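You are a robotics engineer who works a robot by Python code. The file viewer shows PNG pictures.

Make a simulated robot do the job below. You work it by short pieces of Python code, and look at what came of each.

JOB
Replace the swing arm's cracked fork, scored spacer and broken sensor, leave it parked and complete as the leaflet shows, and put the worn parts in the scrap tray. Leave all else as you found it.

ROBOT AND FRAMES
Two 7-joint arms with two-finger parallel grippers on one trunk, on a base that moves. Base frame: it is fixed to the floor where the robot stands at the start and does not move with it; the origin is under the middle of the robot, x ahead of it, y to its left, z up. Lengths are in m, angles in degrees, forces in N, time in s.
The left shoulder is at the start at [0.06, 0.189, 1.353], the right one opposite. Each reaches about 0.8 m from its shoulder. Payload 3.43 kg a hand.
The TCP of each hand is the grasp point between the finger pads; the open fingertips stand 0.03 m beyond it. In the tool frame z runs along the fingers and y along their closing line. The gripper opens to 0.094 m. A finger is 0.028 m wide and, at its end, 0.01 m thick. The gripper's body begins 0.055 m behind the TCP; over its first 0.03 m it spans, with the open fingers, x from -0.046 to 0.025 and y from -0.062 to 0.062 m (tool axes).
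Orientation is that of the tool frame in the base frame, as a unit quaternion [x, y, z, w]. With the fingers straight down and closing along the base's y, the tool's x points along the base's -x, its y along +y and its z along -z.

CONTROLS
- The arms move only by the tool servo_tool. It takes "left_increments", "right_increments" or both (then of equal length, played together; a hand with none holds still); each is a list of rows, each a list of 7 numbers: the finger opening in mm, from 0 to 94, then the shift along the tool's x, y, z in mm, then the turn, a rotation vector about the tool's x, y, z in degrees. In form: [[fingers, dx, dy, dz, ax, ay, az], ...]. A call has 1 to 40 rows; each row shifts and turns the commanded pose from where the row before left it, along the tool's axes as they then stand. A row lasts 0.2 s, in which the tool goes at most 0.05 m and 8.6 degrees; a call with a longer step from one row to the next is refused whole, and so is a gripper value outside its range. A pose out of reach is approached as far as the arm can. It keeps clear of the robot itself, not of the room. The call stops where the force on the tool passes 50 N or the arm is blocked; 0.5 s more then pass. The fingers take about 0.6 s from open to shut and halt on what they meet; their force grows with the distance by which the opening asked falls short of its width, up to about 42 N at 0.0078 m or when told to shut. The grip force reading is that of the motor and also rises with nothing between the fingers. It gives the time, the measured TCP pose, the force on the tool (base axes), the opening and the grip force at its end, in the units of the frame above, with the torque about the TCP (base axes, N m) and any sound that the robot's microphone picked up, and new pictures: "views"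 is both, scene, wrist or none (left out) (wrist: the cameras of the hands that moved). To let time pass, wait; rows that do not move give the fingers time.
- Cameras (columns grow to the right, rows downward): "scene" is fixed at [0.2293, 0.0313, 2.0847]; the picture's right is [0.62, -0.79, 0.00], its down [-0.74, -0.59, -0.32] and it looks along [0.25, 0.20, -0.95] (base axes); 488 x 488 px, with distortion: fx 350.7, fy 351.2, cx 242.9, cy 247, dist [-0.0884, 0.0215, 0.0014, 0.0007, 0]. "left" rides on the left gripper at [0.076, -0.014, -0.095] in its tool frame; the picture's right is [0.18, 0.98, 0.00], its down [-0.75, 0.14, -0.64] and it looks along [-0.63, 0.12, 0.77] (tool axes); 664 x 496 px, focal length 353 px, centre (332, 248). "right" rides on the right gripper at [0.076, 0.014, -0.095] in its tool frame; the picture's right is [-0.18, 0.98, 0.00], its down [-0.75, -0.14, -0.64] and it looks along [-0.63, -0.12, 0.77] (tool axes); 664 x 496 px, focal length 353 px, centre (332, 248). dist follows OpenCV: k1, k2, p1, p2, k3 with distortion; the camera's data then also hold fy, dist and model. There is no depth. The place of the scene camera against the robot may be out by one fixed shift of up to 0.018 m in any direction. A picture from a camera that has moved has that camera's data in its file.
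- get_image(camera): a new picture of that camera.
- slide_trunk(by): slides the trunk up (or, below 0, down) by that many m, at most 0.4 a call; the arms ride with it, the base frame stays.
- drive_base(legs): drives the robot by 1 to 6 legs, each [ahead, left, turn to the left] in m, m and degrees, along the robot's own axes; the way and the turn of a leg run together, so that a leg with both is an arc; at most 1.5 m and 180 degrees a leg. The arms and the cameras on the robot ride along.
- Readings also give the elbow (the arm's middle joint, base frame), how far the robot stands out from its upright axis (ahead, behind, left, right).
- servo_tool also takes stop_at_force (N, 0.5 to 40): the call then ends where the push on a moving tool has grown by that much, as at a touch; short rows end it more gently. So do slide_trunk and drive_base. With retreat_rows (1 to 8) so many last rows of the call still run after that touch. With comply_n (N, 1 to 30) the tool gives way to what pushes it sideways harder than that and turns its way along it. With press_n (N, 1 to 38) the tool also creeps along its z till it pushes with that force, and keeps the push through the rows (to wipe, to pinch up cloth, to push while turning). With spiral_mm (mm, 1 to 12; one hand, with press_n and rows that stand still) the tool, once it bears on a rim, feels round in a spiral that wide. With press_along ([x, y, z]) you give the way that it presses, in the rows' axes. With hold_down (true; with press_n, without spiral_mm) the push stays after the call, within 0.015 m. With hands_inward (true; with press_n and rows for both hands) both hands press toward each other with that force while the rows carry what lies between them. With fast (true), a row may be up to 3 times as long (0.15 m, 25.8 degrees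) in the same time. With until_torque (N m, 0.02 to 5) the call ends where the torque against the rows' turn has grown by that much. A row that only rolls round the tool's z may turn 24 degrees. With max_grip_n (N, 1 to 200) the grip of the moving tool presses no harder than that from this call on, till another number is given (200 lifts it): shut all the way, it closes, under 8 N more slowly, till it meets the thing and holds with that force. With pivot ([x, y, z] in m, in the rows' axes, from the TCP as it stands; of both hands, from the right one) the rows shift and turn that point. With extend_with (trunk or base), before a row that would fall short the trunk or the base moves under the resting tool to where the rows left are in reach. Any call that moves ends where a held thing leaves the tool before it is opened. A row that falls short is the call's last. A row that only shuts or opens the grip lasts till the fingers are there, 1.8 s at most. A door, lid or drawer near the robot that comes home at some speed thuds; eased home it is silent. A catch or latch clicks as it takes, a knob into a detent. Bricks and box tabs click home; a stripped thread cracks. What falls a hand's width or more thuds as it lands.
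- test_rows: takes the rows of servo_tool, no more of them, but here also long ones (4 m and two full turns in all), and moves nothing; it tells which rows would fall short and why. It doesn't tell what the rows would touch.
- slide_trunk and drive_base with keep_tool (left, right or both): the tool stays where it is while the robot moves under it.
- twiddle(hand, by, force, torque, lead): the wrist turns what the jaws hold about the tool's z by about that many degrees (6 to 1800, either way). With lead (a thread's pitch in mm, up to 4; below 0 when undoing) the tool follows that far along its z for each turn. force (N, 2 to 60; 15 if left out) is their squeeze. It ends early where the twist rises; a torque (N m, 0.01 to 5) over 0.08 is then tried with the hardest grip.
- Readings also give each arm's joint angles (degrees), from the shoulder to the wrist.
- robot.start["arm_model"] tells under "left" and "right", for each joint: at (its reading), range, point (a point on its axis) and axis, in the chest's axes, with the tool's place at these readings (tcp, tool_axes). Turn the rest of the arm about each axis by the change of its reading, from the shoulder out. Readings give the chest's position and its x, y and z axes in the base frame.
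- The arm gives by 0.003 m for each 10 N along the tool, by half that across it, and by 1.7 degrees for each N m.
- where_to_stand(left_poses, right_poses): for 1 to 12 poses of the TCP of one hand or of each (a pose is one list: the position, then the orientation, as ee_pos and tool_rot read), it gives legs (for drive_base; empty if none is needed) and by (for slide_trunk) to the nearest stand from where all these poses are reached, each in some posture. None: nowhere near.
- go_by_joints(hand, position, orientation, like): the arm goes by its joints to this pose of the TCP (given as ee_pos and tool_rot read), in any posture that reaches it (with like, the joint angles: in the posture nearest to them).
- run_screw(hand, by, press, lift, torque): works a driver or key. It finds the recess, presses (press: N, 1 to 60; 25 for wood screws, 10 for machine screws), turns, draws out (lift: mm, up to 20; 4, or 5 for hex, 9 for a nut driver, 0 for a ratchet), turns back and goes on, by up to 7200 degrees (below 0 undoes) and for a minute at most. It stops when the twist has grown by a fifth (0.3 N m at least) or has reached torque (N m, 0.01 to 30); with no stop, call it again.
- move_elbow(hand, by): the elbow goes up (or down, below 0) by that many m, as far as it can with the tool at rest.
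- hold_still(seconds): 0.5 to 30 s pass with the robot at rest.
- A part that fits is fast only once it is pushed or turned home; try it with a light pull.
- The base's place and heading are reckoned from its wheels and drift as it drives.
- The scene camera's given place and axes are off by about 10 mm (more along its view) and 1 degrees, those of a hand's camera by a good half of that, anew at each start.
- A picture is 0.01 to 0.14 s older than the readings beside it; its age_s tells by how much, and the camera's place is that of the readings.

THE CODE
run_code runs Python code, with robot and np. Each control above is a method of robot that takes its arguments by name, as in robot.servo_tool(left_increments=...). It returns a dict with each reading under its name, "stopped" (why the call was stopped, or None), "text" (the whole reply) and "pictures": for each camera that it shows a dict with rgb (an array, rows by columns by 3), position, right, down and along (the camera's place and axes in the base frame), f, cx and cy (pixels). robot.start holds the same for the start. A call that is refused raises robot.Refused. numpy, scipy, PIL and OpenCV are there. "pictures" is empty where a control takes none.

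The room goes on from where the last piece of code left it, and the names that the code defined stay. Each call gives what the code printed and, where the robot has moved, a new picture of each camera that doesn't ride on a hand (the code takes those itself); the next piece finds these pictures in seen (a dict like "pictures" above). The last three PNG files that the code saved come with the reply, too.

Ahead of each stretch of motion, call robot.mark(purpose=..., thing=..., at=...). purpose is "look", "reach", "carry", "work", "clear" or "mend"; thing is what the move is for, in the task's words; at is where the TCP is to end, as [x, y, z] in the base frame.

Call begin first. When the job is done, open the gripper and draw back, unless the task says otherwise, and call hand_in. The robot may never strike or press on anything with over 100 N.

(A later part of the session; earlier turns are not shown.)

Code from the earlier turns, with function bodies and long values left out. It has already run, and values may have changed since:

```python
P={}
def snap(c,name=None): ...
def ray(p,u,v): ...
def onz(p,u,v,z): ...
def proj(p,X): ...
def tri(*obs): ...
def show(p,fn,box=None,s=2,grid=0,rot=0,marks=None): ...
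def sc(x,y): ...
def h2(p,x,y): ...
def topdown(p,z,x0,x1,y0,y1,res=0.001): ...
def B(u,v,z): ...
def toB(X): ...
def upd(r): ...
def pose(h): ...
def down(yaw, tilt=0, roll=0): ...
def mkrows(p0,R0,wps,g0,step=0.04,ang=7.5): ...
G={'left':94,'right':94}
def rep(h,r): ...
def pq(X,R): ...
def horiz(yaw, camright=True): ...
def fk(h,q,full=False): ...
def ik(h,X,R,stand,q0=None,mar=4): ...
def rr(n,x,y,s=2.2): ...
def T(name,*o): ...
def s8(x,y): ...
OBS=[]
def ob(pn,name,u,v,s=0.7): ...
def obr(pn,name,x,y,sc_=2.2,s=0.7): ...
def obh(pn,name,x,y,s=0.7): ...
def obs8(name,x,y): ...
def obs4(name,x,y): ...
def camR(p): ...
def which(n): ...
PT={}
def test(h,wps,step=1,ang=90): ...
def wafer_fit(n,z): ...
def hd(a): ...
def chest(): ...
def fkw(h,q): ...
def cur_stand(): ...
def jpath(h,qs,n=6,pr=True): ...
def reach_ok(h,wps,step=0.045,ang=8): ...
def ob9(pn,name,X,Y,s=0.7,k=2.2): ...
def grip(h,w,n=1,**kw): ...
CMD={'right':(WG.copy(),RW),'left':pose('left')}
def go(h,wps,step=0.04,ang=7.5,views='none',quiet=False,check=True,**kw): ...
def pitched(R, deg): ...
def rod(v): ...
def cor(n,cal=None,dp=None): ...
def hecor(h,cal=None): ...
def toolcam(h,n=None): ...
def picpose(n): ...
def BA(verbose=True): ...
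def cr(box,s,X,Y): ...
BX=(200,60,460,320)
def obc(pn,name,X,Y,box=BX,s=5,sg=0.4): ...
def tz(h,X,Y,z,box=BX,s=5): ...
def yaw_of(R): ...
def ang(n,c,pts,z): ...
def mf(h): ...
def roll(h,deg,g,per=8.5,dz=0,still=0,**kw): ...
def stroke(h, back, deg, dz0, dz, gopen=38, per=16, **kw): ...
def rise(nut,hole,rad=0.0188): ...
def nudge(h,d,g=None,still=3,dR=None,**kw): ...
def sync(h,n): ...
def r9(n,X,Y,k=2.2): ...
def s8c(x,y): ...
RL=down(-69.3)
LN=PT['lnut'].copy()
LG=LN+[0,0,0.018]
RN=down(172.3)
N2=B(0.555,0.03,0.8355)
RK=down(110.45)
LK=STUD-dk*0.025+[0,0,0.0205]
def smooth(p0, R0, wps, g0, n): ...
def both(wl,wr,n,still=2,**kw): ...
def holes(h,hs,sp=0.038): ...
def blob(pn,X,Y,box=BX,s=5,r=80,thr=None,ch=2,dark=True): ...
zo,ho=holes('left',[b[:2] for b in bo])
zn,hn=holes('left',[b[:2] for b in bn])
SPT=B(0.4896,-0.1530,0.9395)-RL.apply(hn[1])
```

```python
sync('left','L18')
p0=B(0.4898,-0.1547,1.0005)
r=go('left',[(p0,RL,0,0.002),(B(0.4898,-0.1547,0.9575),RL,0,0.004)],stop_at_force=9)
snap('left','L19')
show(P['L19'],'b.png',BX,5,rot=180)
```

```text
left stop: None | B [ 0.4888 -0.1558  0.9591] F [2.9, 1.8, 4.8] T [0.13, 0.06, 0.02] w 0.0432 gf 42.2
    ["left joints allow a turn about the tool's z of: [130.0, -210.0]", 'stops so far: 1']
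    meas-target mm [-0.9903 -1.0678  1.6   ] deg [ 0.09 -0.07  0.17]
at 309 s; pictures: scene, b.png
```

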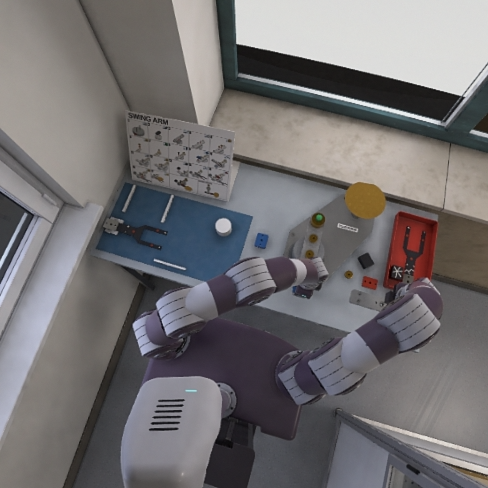

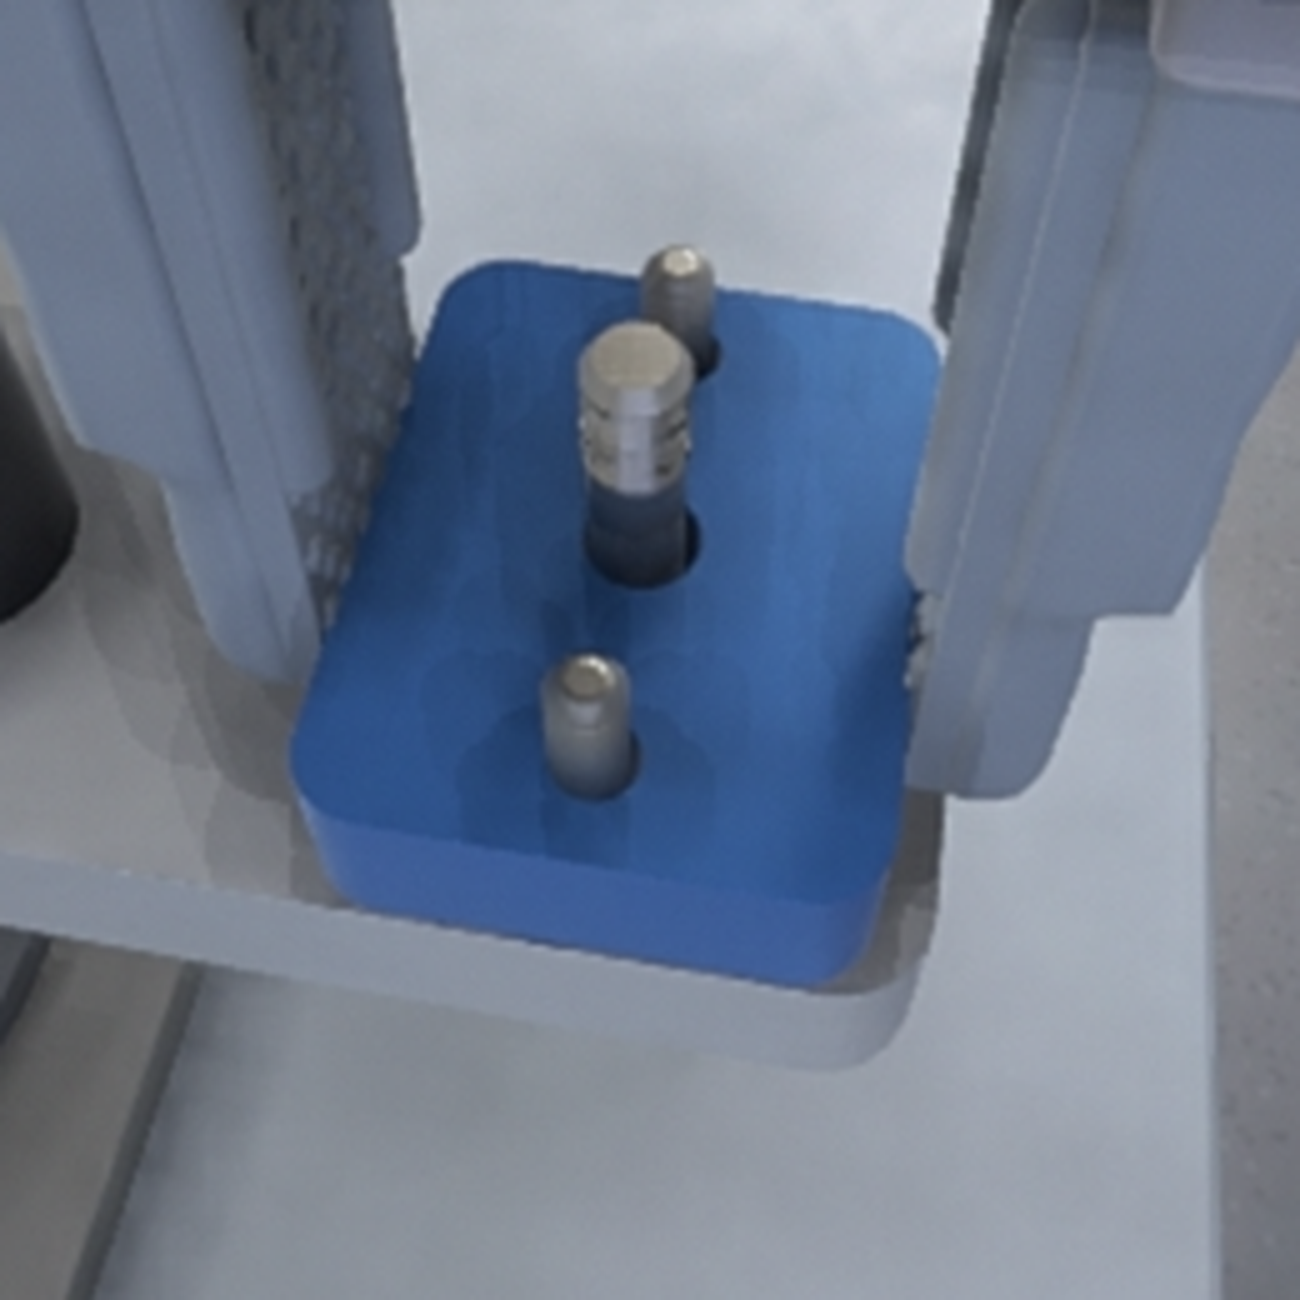

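```python
print(toB(LN),toB(LG),toB(N2),yaw_of(RN),toB(LK),yaw_of(RK))
```

```text
[ 0.4893 -0.1523  0.9695] [ 0.4893 -0.1523  0.9875] [0.555  0.03   0.8355] 172.3 [ 0.4887 -0.1773  0.9737] 110.5
at 309 s; pictures: none, as the robot has not moved
```

```python
snap('right','R60') if 'R60' not in P else None
print(sorted([k for k in P if k[0]=='R'],key=lambda s:int(''.join(c for c in s if c.isdigit()) or 0))[-8:])
show(P['R57'],'a.png',(0,0,664,496),2.2,rot=180)
show(P['R58'],'b.png',(0,0,664,496),2.2,rot=180)
snap('right','R70');show(P['R70'],'c.png',(0,0,664,496),2.2,rot=180)
```

```text
['R59', 'R60', 'R27_0', 'R28_0', 'R52_0', 'R52_1', 'R52_2', 'R52_3']
at 309 s; pictures: a.png, b.png, c.png
```

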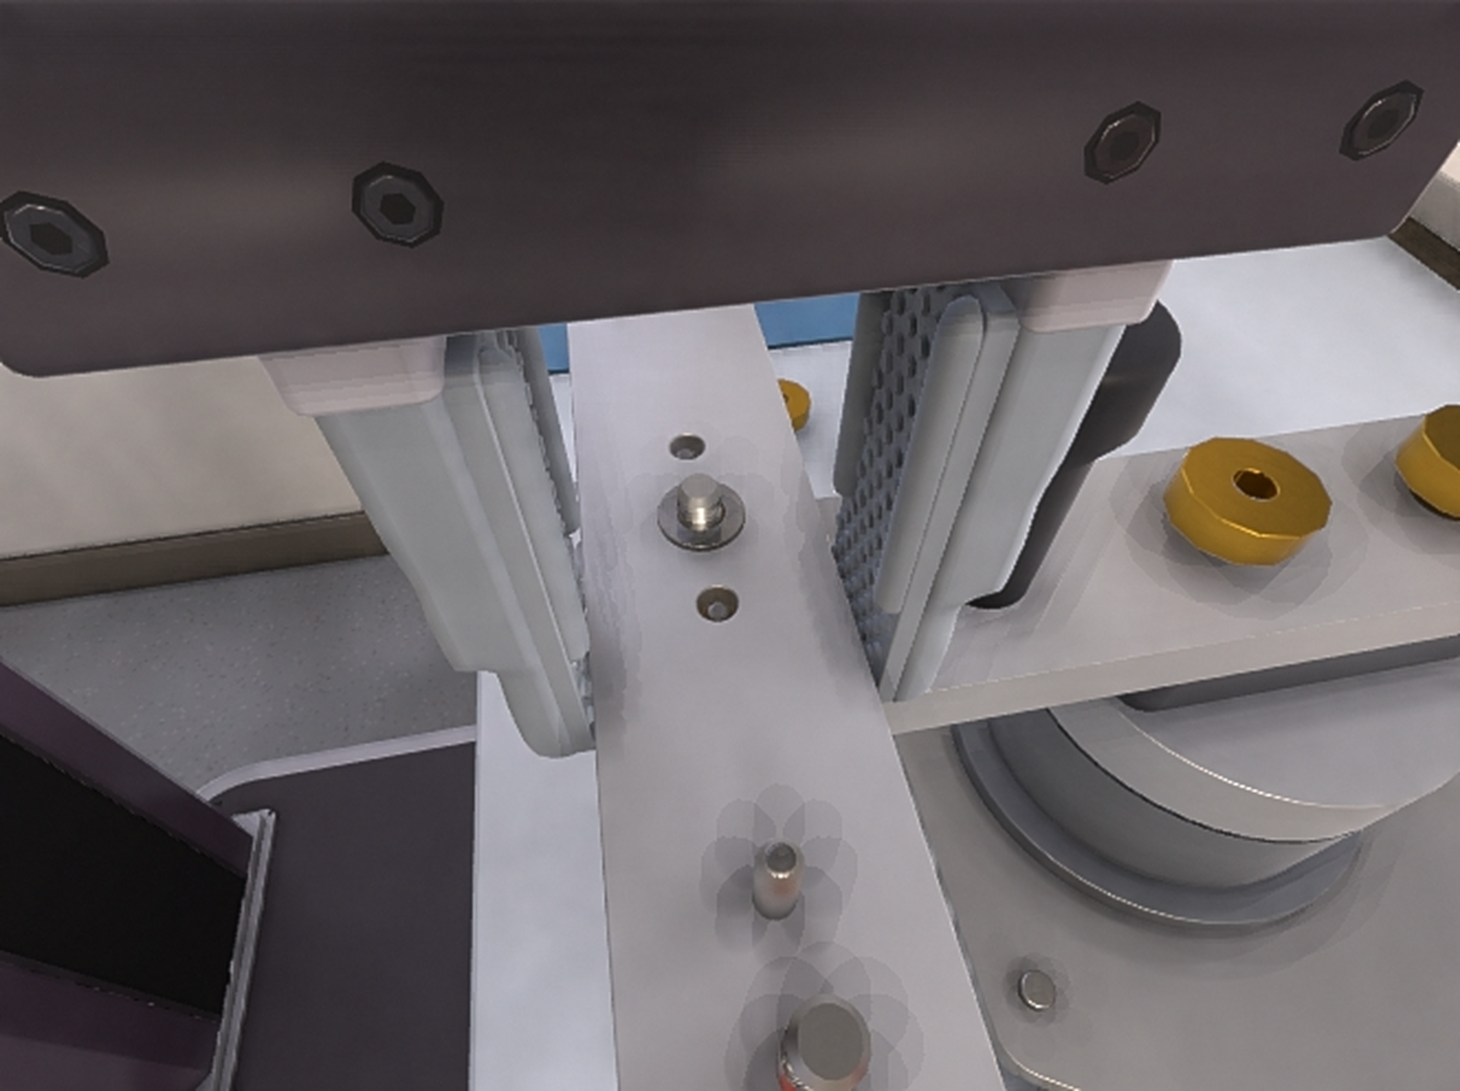

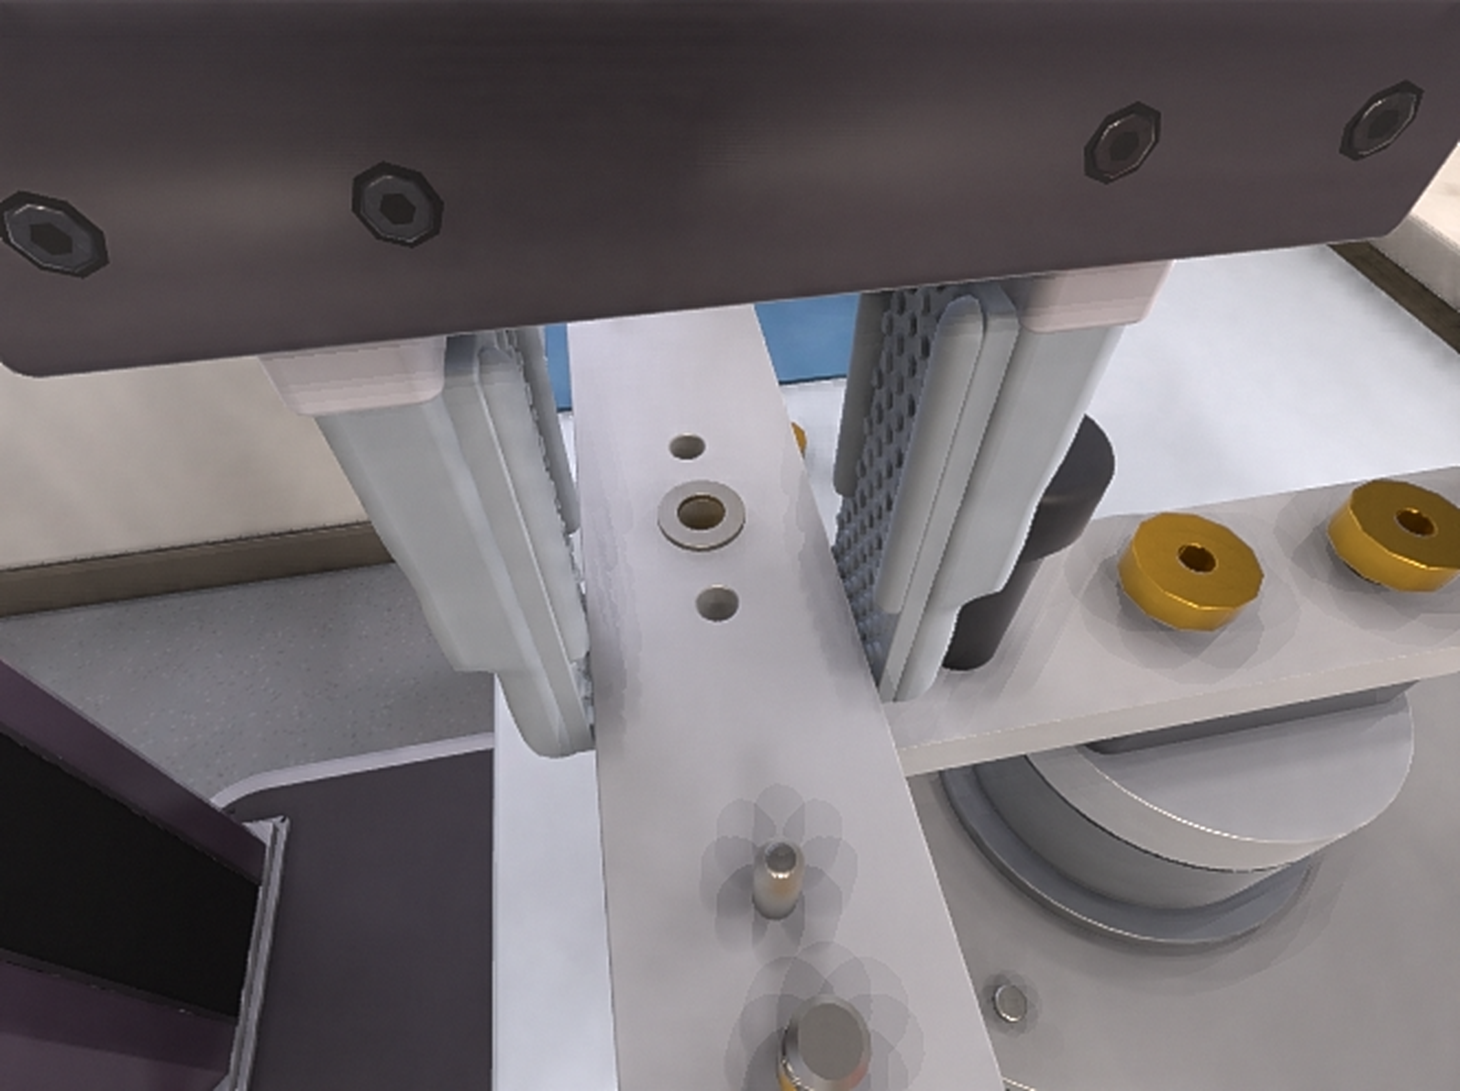

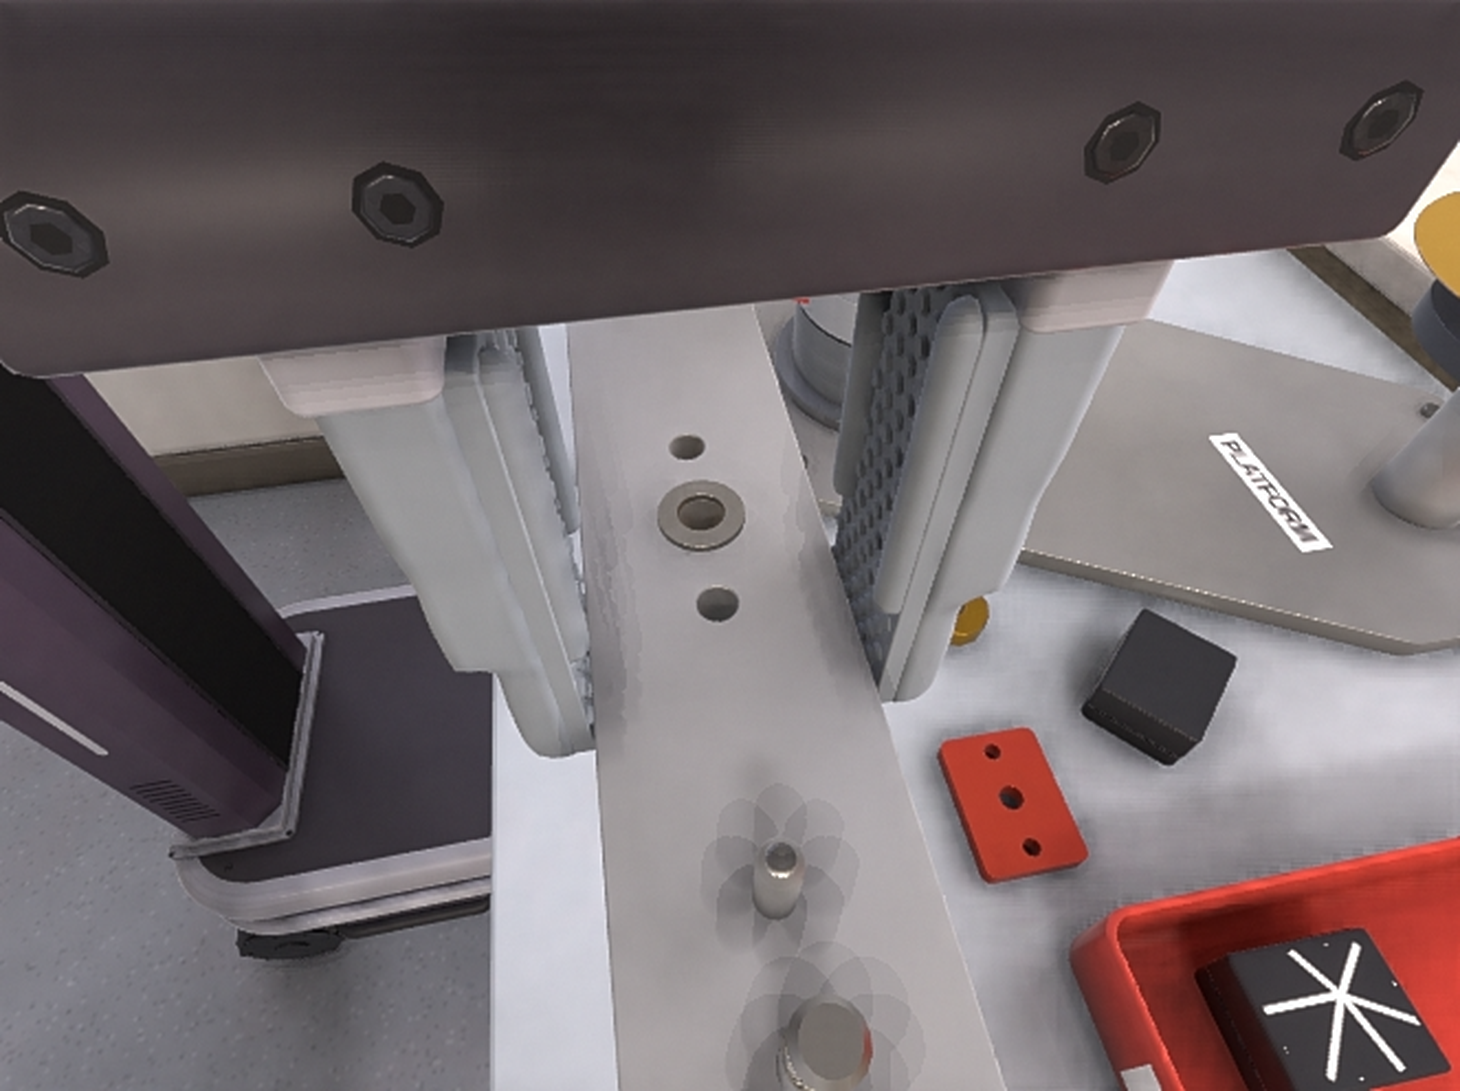

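```python
p,R_=CMD['left']
robot.mark(purpose='clear',thing='new spacer',at=list(map(float,B(0.4895,-0.1547,1.02))))
grip('left',52)
r=go('left',[(B(0.4895,-0.1547,0.975),RL,52,0.016),(B(0.4885,-0.150,1.02),RL,52,0.03)])
snap('left','L20')
RNL=down(22.3)
robot.mark(purpose='reach',thing='link nut',at=list(map(float,B(0.5563,0.031,0.833))))
r=both([(B(0.50,-0.07,1.025),down(-45),50),(B(0.545,0.015,0.97),down(0),46),(B(0.5563,0.031,0.885),RNL,44)],None,15)
snap('left','L21')
show(P['L20'],'a.png',(0,0,664,496),2.2,rot=180)
show(P['L21'],'b.png',(0,0,664,496),2.2,rot=180)
```

```text
left stop: None | B [ 0.489  -0.1562  0.9603] F [0.2, 0.1, -0.1] T [-0.01, -0.02, 0.02] w 0.0519 gf 0.0
    ["left joints allow a turn about the tool's z of: [130.0, -210.0]", 'stops so far: 1']
left stop: None | B [ 0.4897 -0.1515  1.0203] F [0.4, -0.6, -0.7] T [-0.01, -0.01, 0.0] w 0.0519 gf 0.1
    ["left joints allow a turn about the tool's z of: [130.0, -210.0]", 'stops so far: 1']
    meas-target mm [ 1.1638 -1.4782  0.3   ] deg [0.22 0.12 0.08]
left stop: None | B [0.5556 0.0335 0.8864] F [0.9, -0.3, 0.6] T [0.0, -0.02, -0.04] w 0.0441 gf 0.1
    ["left joints allow a turn about the tool's z of: [190.0, -140.0]", 'stops so far: 1']
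    meas-target mm [-0.7375  2.476   1.4   ] deg [0.34 0.07 0.07] [-24.7, 34.3, 42.4, 84.5, -0.9, 18.8, 26.1]
at 315 s; pictures: scene, a.png, b.png
```

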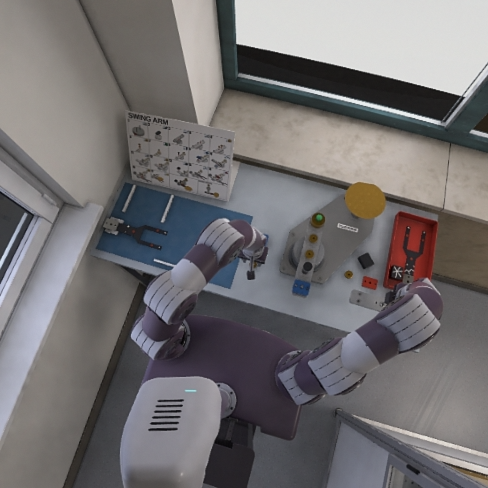

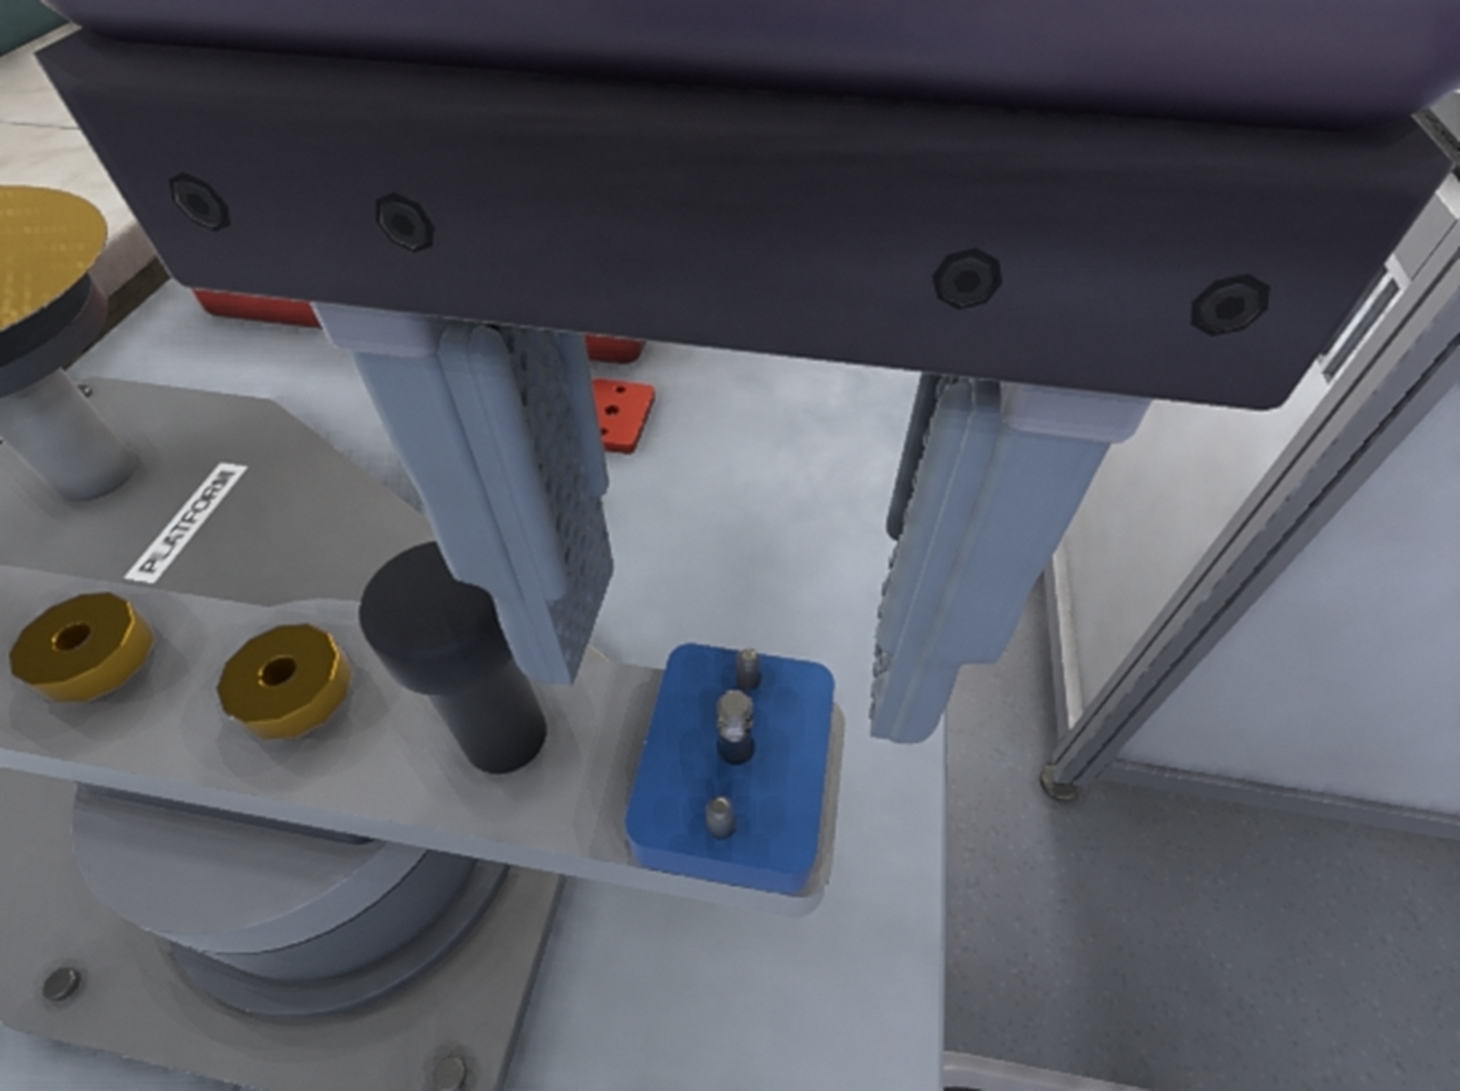

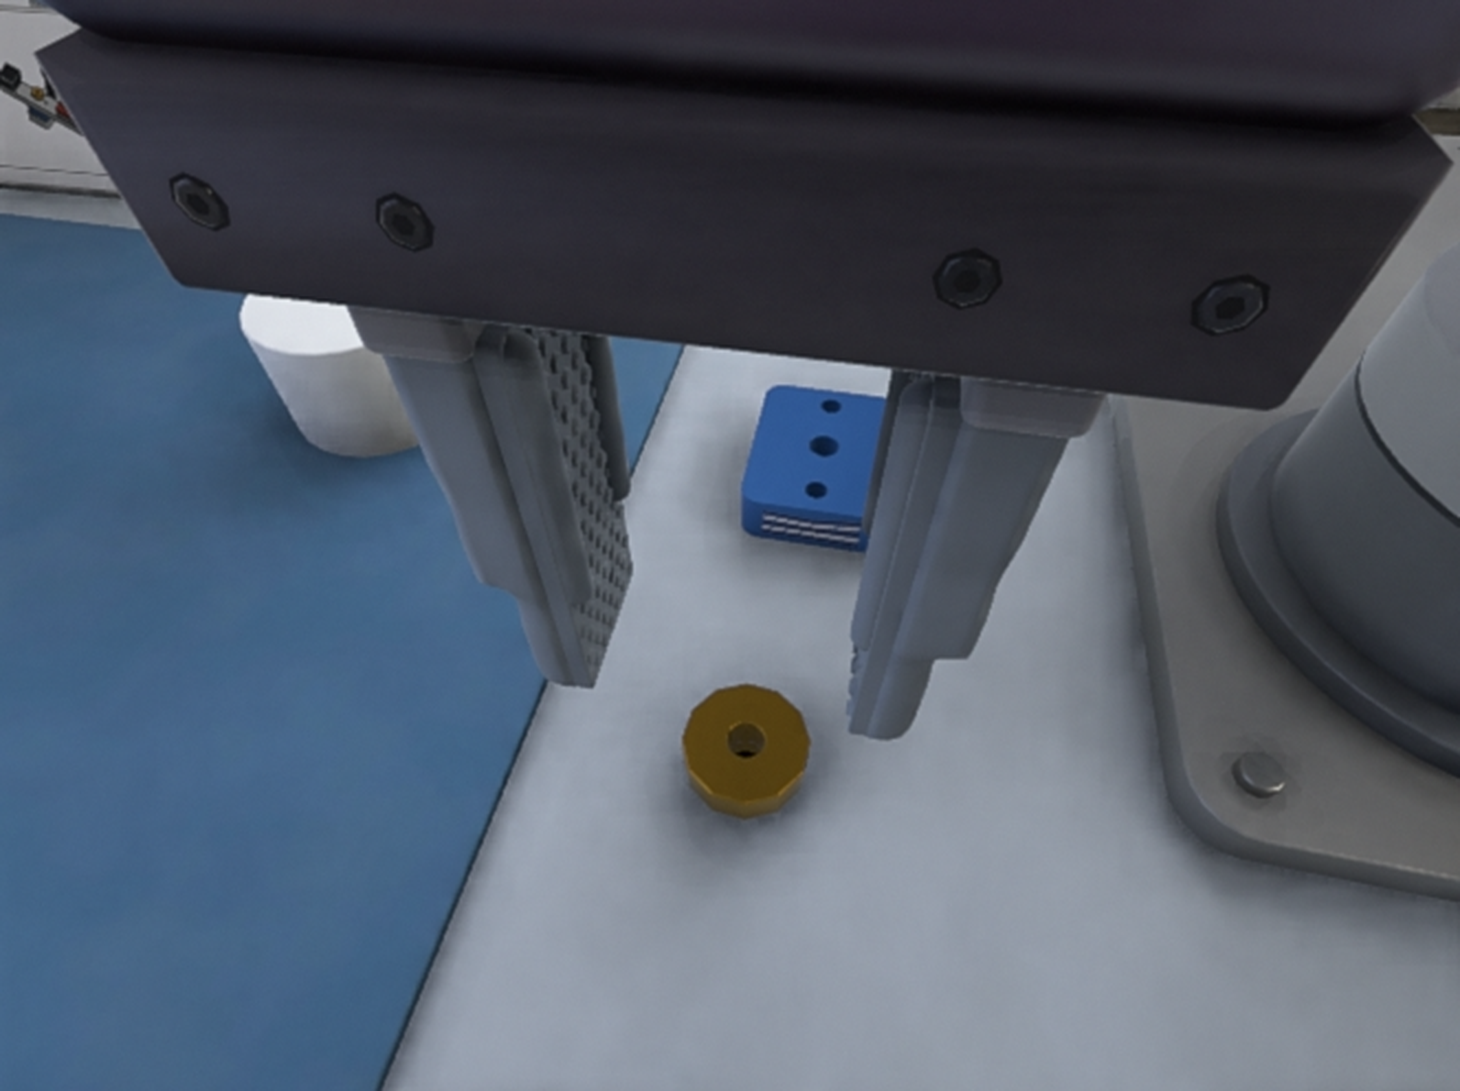

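```python
obr('L20','hn1',278,671);obr('L20','hn2',70,637);obr('L20','sBL',60,982);obr('L20','sFL',448,1073);obr('L20','lstud',735,703);obr('L20','ld1',719,805);obr('L20','ld2',748,654)
obr('L21','sFL',1260,772)
BA()
def r2(X,Y,s=2.2): return (664-X/s,496-Y/s)
show(P['L21'],'a.png',(280,110,370,200),12,rot=180)
```

```text
cost 86.6 875 bad [('L0', 'hn2', array([-0.4,  1.5])), ('L5', 'fh2', array([1.6, 0.1])), ('R5', 'sBB', array([-0.5,  1.6]))]
left [ 0.1287  0.2112 -1.541 ] [ 0.639   0.0519 -0.0003]
right [-2.0463  0.6491 11.135 ] [ 0.9384  0.4914 -0.4156]
scene [-10.1381   3.6212  -9.2564] [-0.6203 -0.6584  0.9106]
odo [ 0.002  -0.0002 -0.0005] [-0.0002  0.001  -0.0024] {'s1': array([ 0.0241,  0.0397, -0.065 ]), 's2': array([ 0.024 ,  0.0218, -0.065 ]), 't1': array([0.0137, 0.0479, 0.0281]), 't2': array([-0.0136,  0.0477,  0.0278])}
at 315 s; pictures: a.png
```

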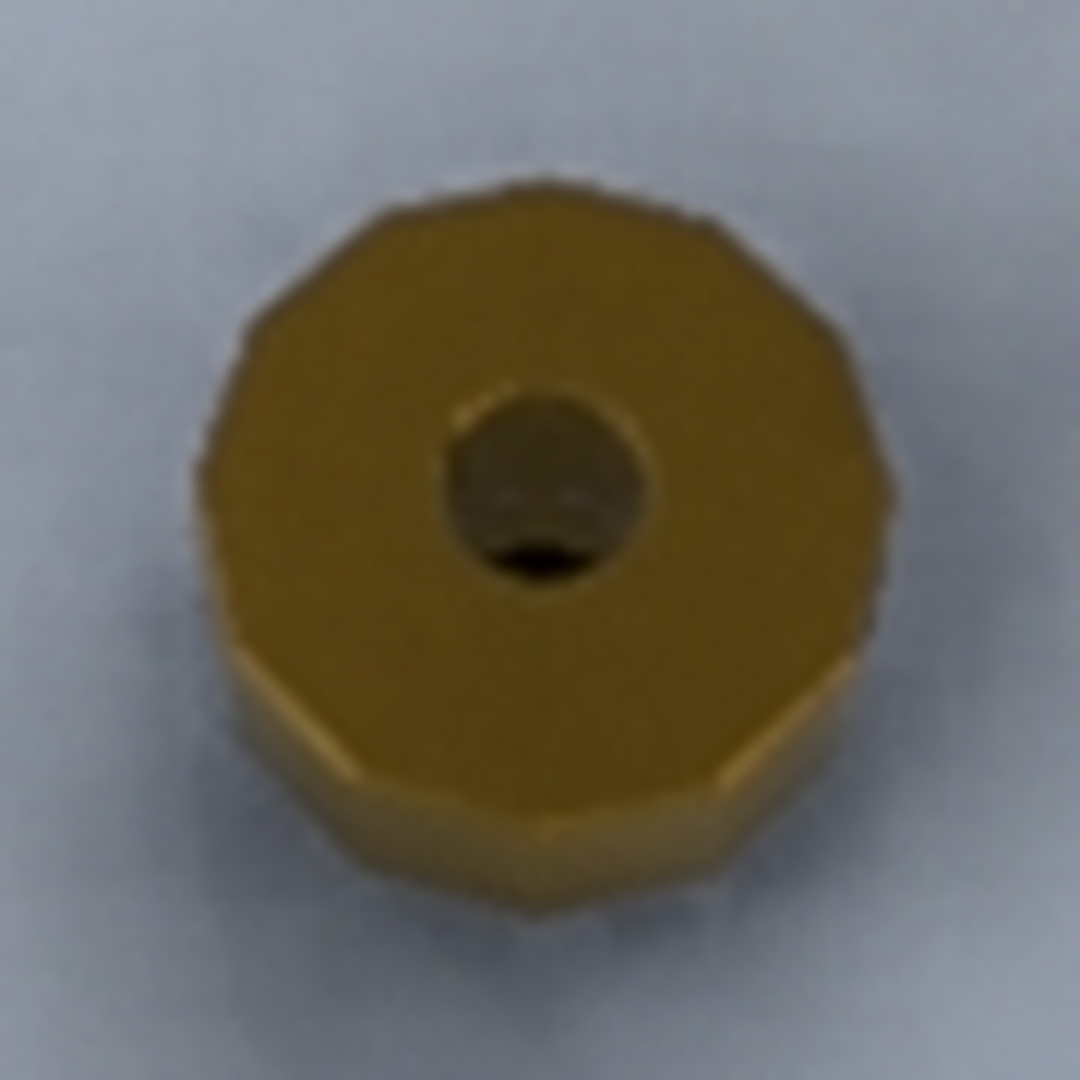

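```python
bx=(280,110,370,200)
c=onz(cor('L21'),*cr(bx,12,545,487),0.8155);print(toB(c))
for X,Y in [(198,472),(895,500),(548,178),(540,828),(250,330),(840,340),(385,212),(712,222),(360,785),(720,788)]:
    q=onz(cor('L21'),*cr(bx,12,X,Y),0.8155)-c
    print(round(np.hypot(*q[:2])*1000,1),round(np.degrees(np.arctan2(q[1],q[0]))%30,1))
for X,Y in [(830,406),(823,446),(815,490)]:
    print(toB(onz(cor('L21'),664-X/2.2-.5,496-Y/2.2-.5,0.8165)))
print(toB(picpose('L21')[0]),toB(CMD['left'][0]))
```

```text
[0.5555 0.0302 0.8155]
14.7 0.1
14.8 0.4
14.7 1.5
14.6 1.3
14.7 2.9
14.5 0.7
14.8 0.7
14.6 1.8
15.0 2.1
14.7 0.7
[0.6742 0.0244 0.8165]
[0.6552 0.0244 0.8165]
[0.6362 0.0245 0.8165]
[0.5544 0.0334 0.8865] [0.5563 0.031  0.885 ]
at 315 s; pictures: none, as the robot has not moved
```

```python
sync('left','L21')
RNL=down(16.2)
NL=B(0.5555,0.0302,0.8338)
robot.mark(purpose='reach',thing='link nut',at=list(map(float,NL)))
r=go('left',[(NL+[0,0,0.02],RNL,42,0.02),(NL,RNL,40,0.008)],stop_at_force=8)
snap('left','L22')
show(P['L22'],'a.png',BX,5,rot=180)
```

```text
left stop: None | B [0.5573 0.0282 0.8336] F [0.0, -0.7, -0.3] T [-0.03, 0.02, -0.01] w 0.0399 gf 0.0
    ["left joints allow a turn about the tool's z of: [190.0, -150.0]", 'stops so far: 1']
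    meas-target mm [ 1.8453 -1.9606 -0.2   ] deg [ 0.15 -0.21  0.01]
at 318 s; pictures: scene, a.png
```

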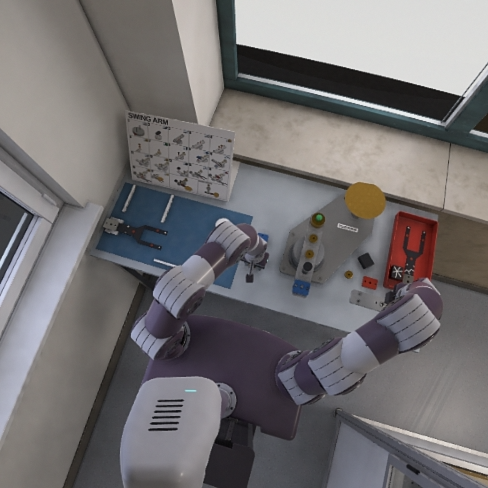

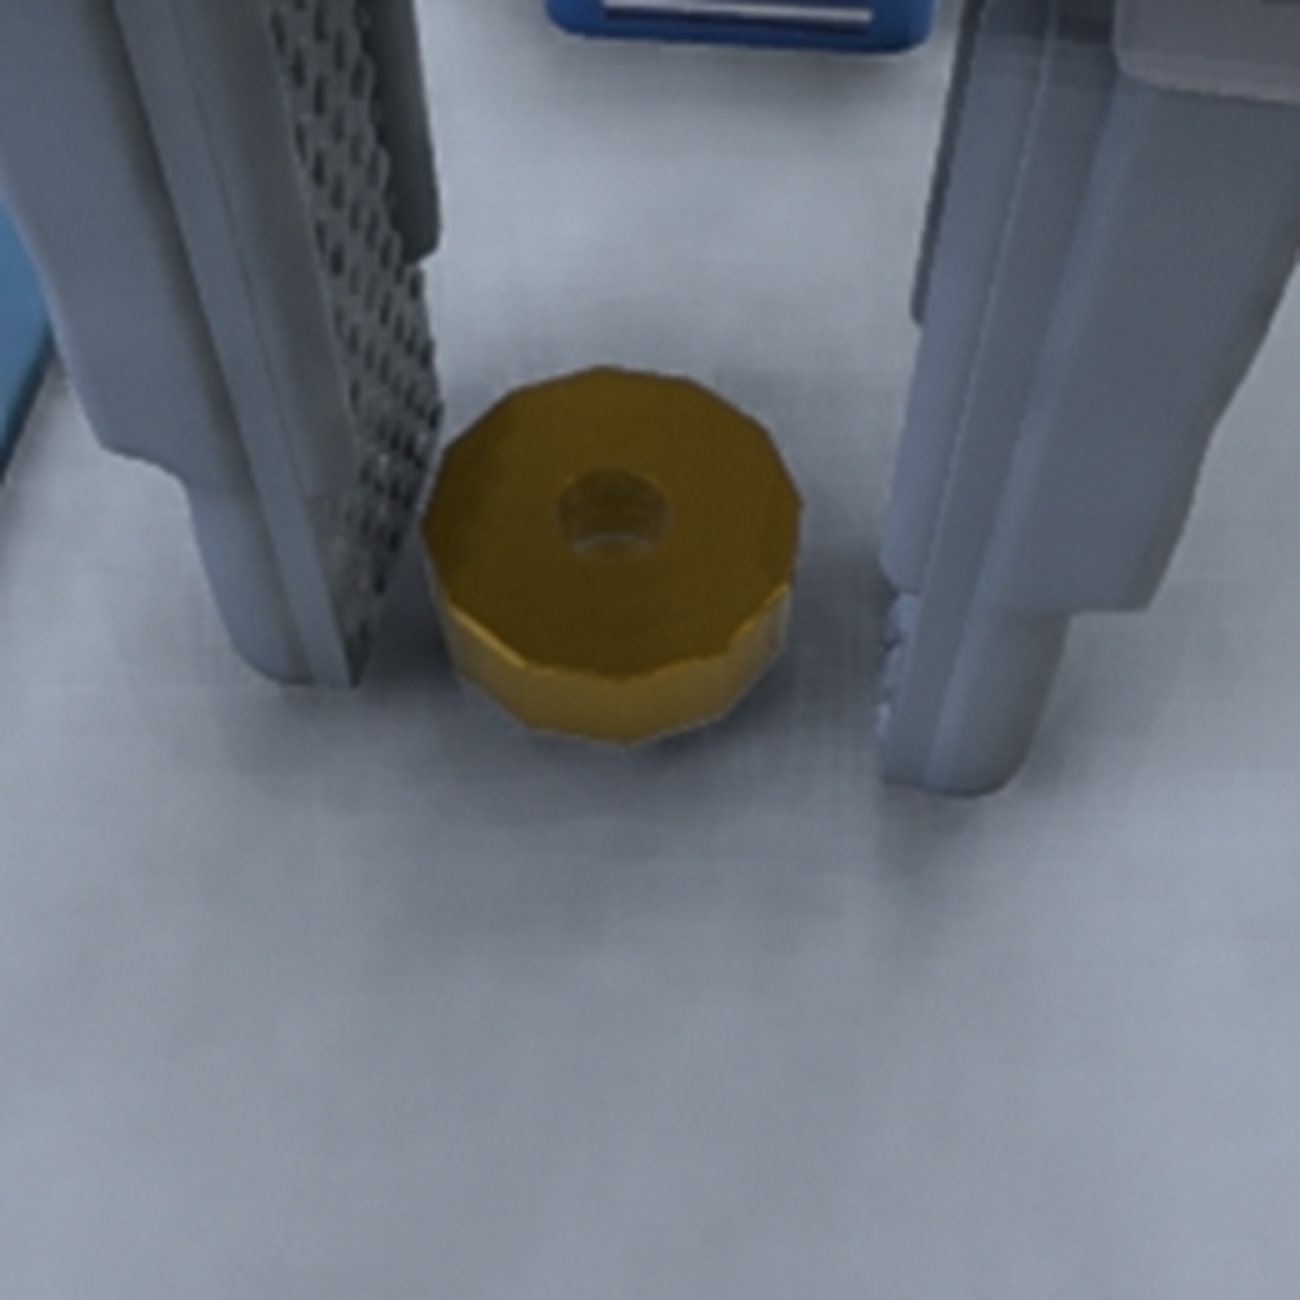

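```python
for z in [0.017,0.018,0.019,0.020]:
    a=tz('left',422,527,z);b=tz('left',802,503,z);c1=tz('left',606,366,z);c2=tz('left',620,681,z)
    print(z,tz('left',613,515,z).round(2),np.linalg.norm(a-b).round(2),np.linalg.norm(c1-c2).round(2),((a+b+c1+c2)/4).round(2))
```

```text
0.017 [ 1.49  1.92 17.  ] 29.42 29.26 [ 1.4   1.96 17.  ]
0.018 [ 0.83  2.06 18.  ] 29.68 29.51 [ 0.73  2.1  18.  ]
0.019 [ 0.17  2.2  19.  ] 29.94 29.77 [ 0.07  2.24 19.  ]
0.02 [-0.5   2.34 20.  ] 30.2 30.03 [-0.6   2.39 20.  ]
at 318 s; pictures: none, as the robot has not moved
```

```python
r=upd(robot.servo_tool(left_increments=[[35,0.6,2.0,0,0,0,0],[0,0,0,0,0,0,0]]));G['left']=0;rep('left',r)
CMD['left']=(NL,RNL)
snap('left','L23')
show(P['L23'],'a.png',BX,5,rot=180)
```

```text
left stop: None | B [0.5564 0.0315 0.8333] F [-0.2, -0.7, -0.8] T [0.01, -0.03, -0.01] w 0.0267 gf 42.0
    ["left joints allow a turn about the tool's z of: [190.0, -150.0]", 'stops so far: 1']
at 318 s; pictures: scene, a.png
```

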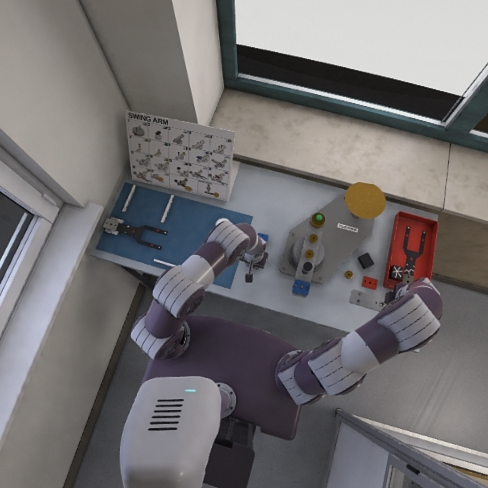

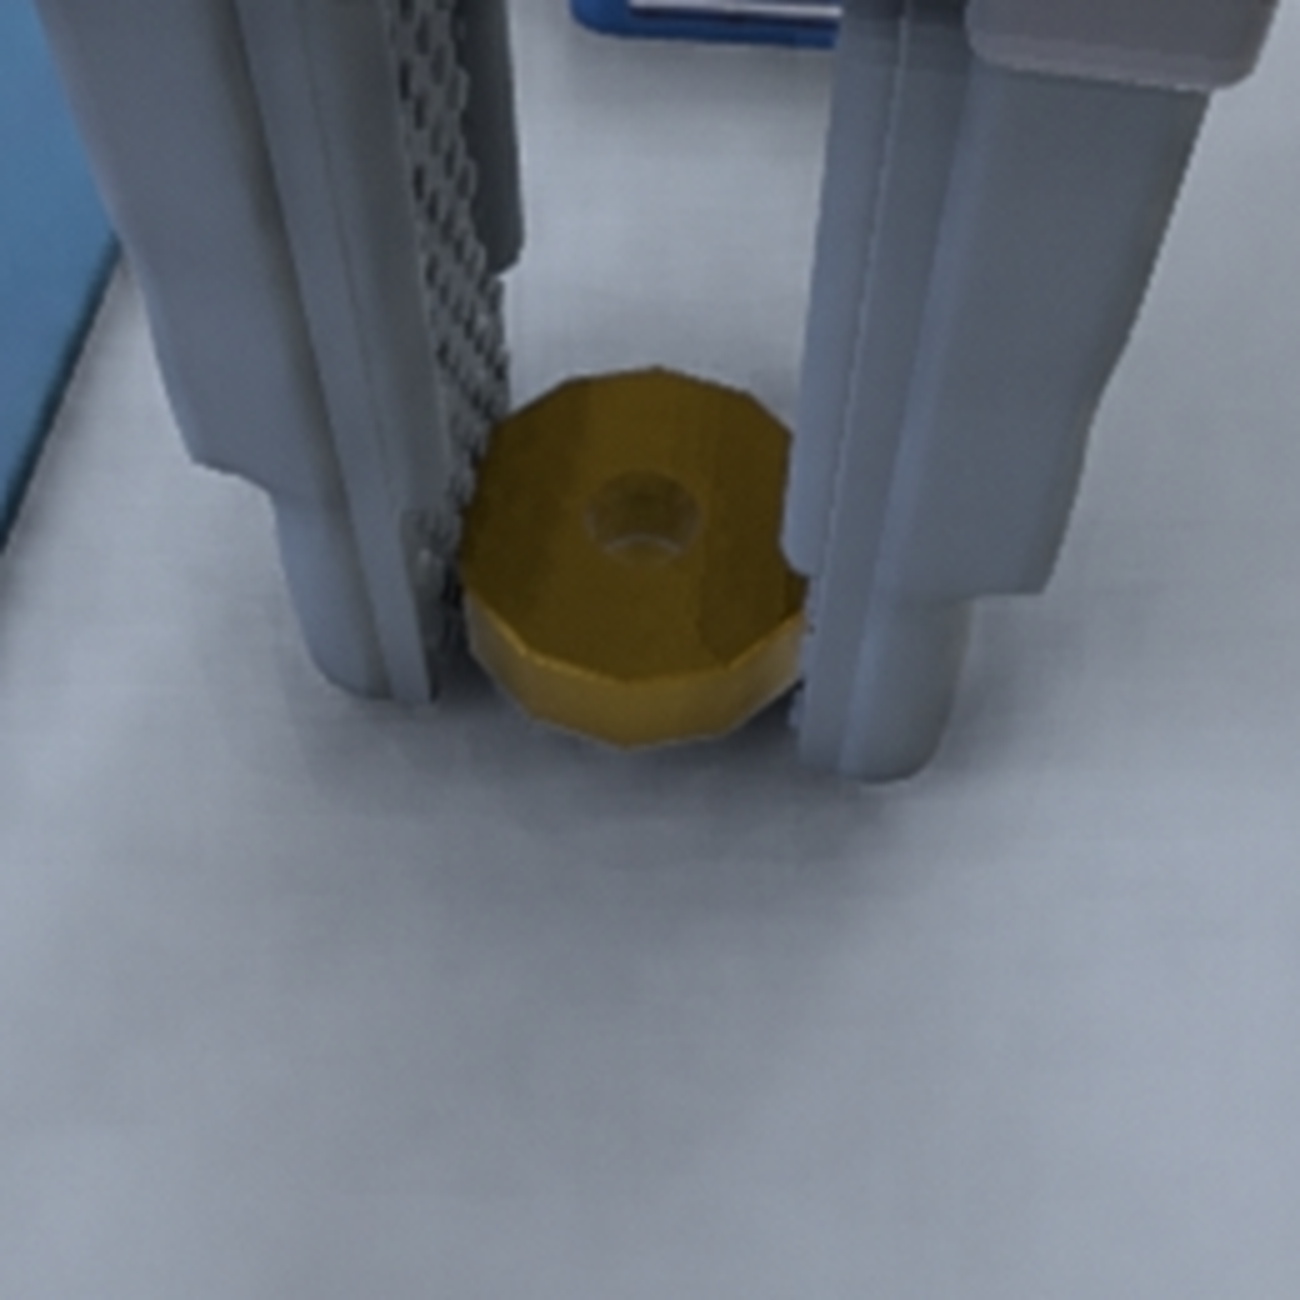

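```python
print(toB(picpose('R57')[0]),yaw_of(picpose('R57')[1]),toB(picpose('R58')[0]),yaw_of(picpose('R58')[1]))
robot.mark(purpose='carry',thing='link with its washer',at=list(map(float,LK)))
r=both([(NL+[0,0,0.04],RNL,0),(B(0.535,0.05,0.96),down(35),0),(B(0.52,0.06,1.03),down(60),0)],
       [(B(0.4887,-0.20,1.015),RK,0),(LK+[0,0,0.029],RK,0)],20,still=3)
snap('right','R71')
show(P['R71'],'a.png',(0,0,664,496),2.2,rot=180)
print([(o[0],o[1],round((664-o[2]-.5)*2.2),round((496-o[3]-.5)*2.2)) for o in OBS if o[0] in('R57','R58','R56')])
```

```text
[ 0.4891 -0.176   0.9744] 110.4 [ 0.4889 -0.1771  0.9994] 110.3
left stop: None | B [0.5218 0.0611 1.0289] F [0.0, -0.3, -0.7] T [-0.03, -0.03, 0.01] w 0.0267 gf 42.2
    ["left joints allow a turn about the tool's z of: [230.0, -110.0]", "right joints allow a turn about the tool's z of: [250.0, -80.0]", 'stops so far: 1']
    meas-target mm [ 1.8024  1.088  -1.1   ] deg [-0.2  -0.11 -0.1 ] [-22.7, 8.3, 37.1, 103.1, 0.2, 31.3, 60.9]
right stop: None | B [ 0.4866 -0.1786  1.002 ] F [0.3, -0.5, -3.4] T [-0.03, -0.02, 0.05] w 0.0436 gf 41.8
    ["left joints allow a turn about the tool's z of: [230.0, -110.0]", "right joints allow a turn about the tool's z of: [250.0, -80.0]", 'stops so far: 1']
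    meas-target mm [-2.1291 -1.2782 -0.7   ] deg [-0.25  0.04  0.17] [-2.5, 6.7, 36.7, 117.9, -0.8, 18.7, -85.6]
[('R57', 'lstud', 699, 488), ('R56', 'lstud', 697, 487), ('R57', 'ld2', 716, 612), ('R56', 'lh1', 685, 445), ('R56', 'lh2', 714, 602), ('R56', 'fd1', 776, 857)]
at 324 s; pictures: scene, a.png
```

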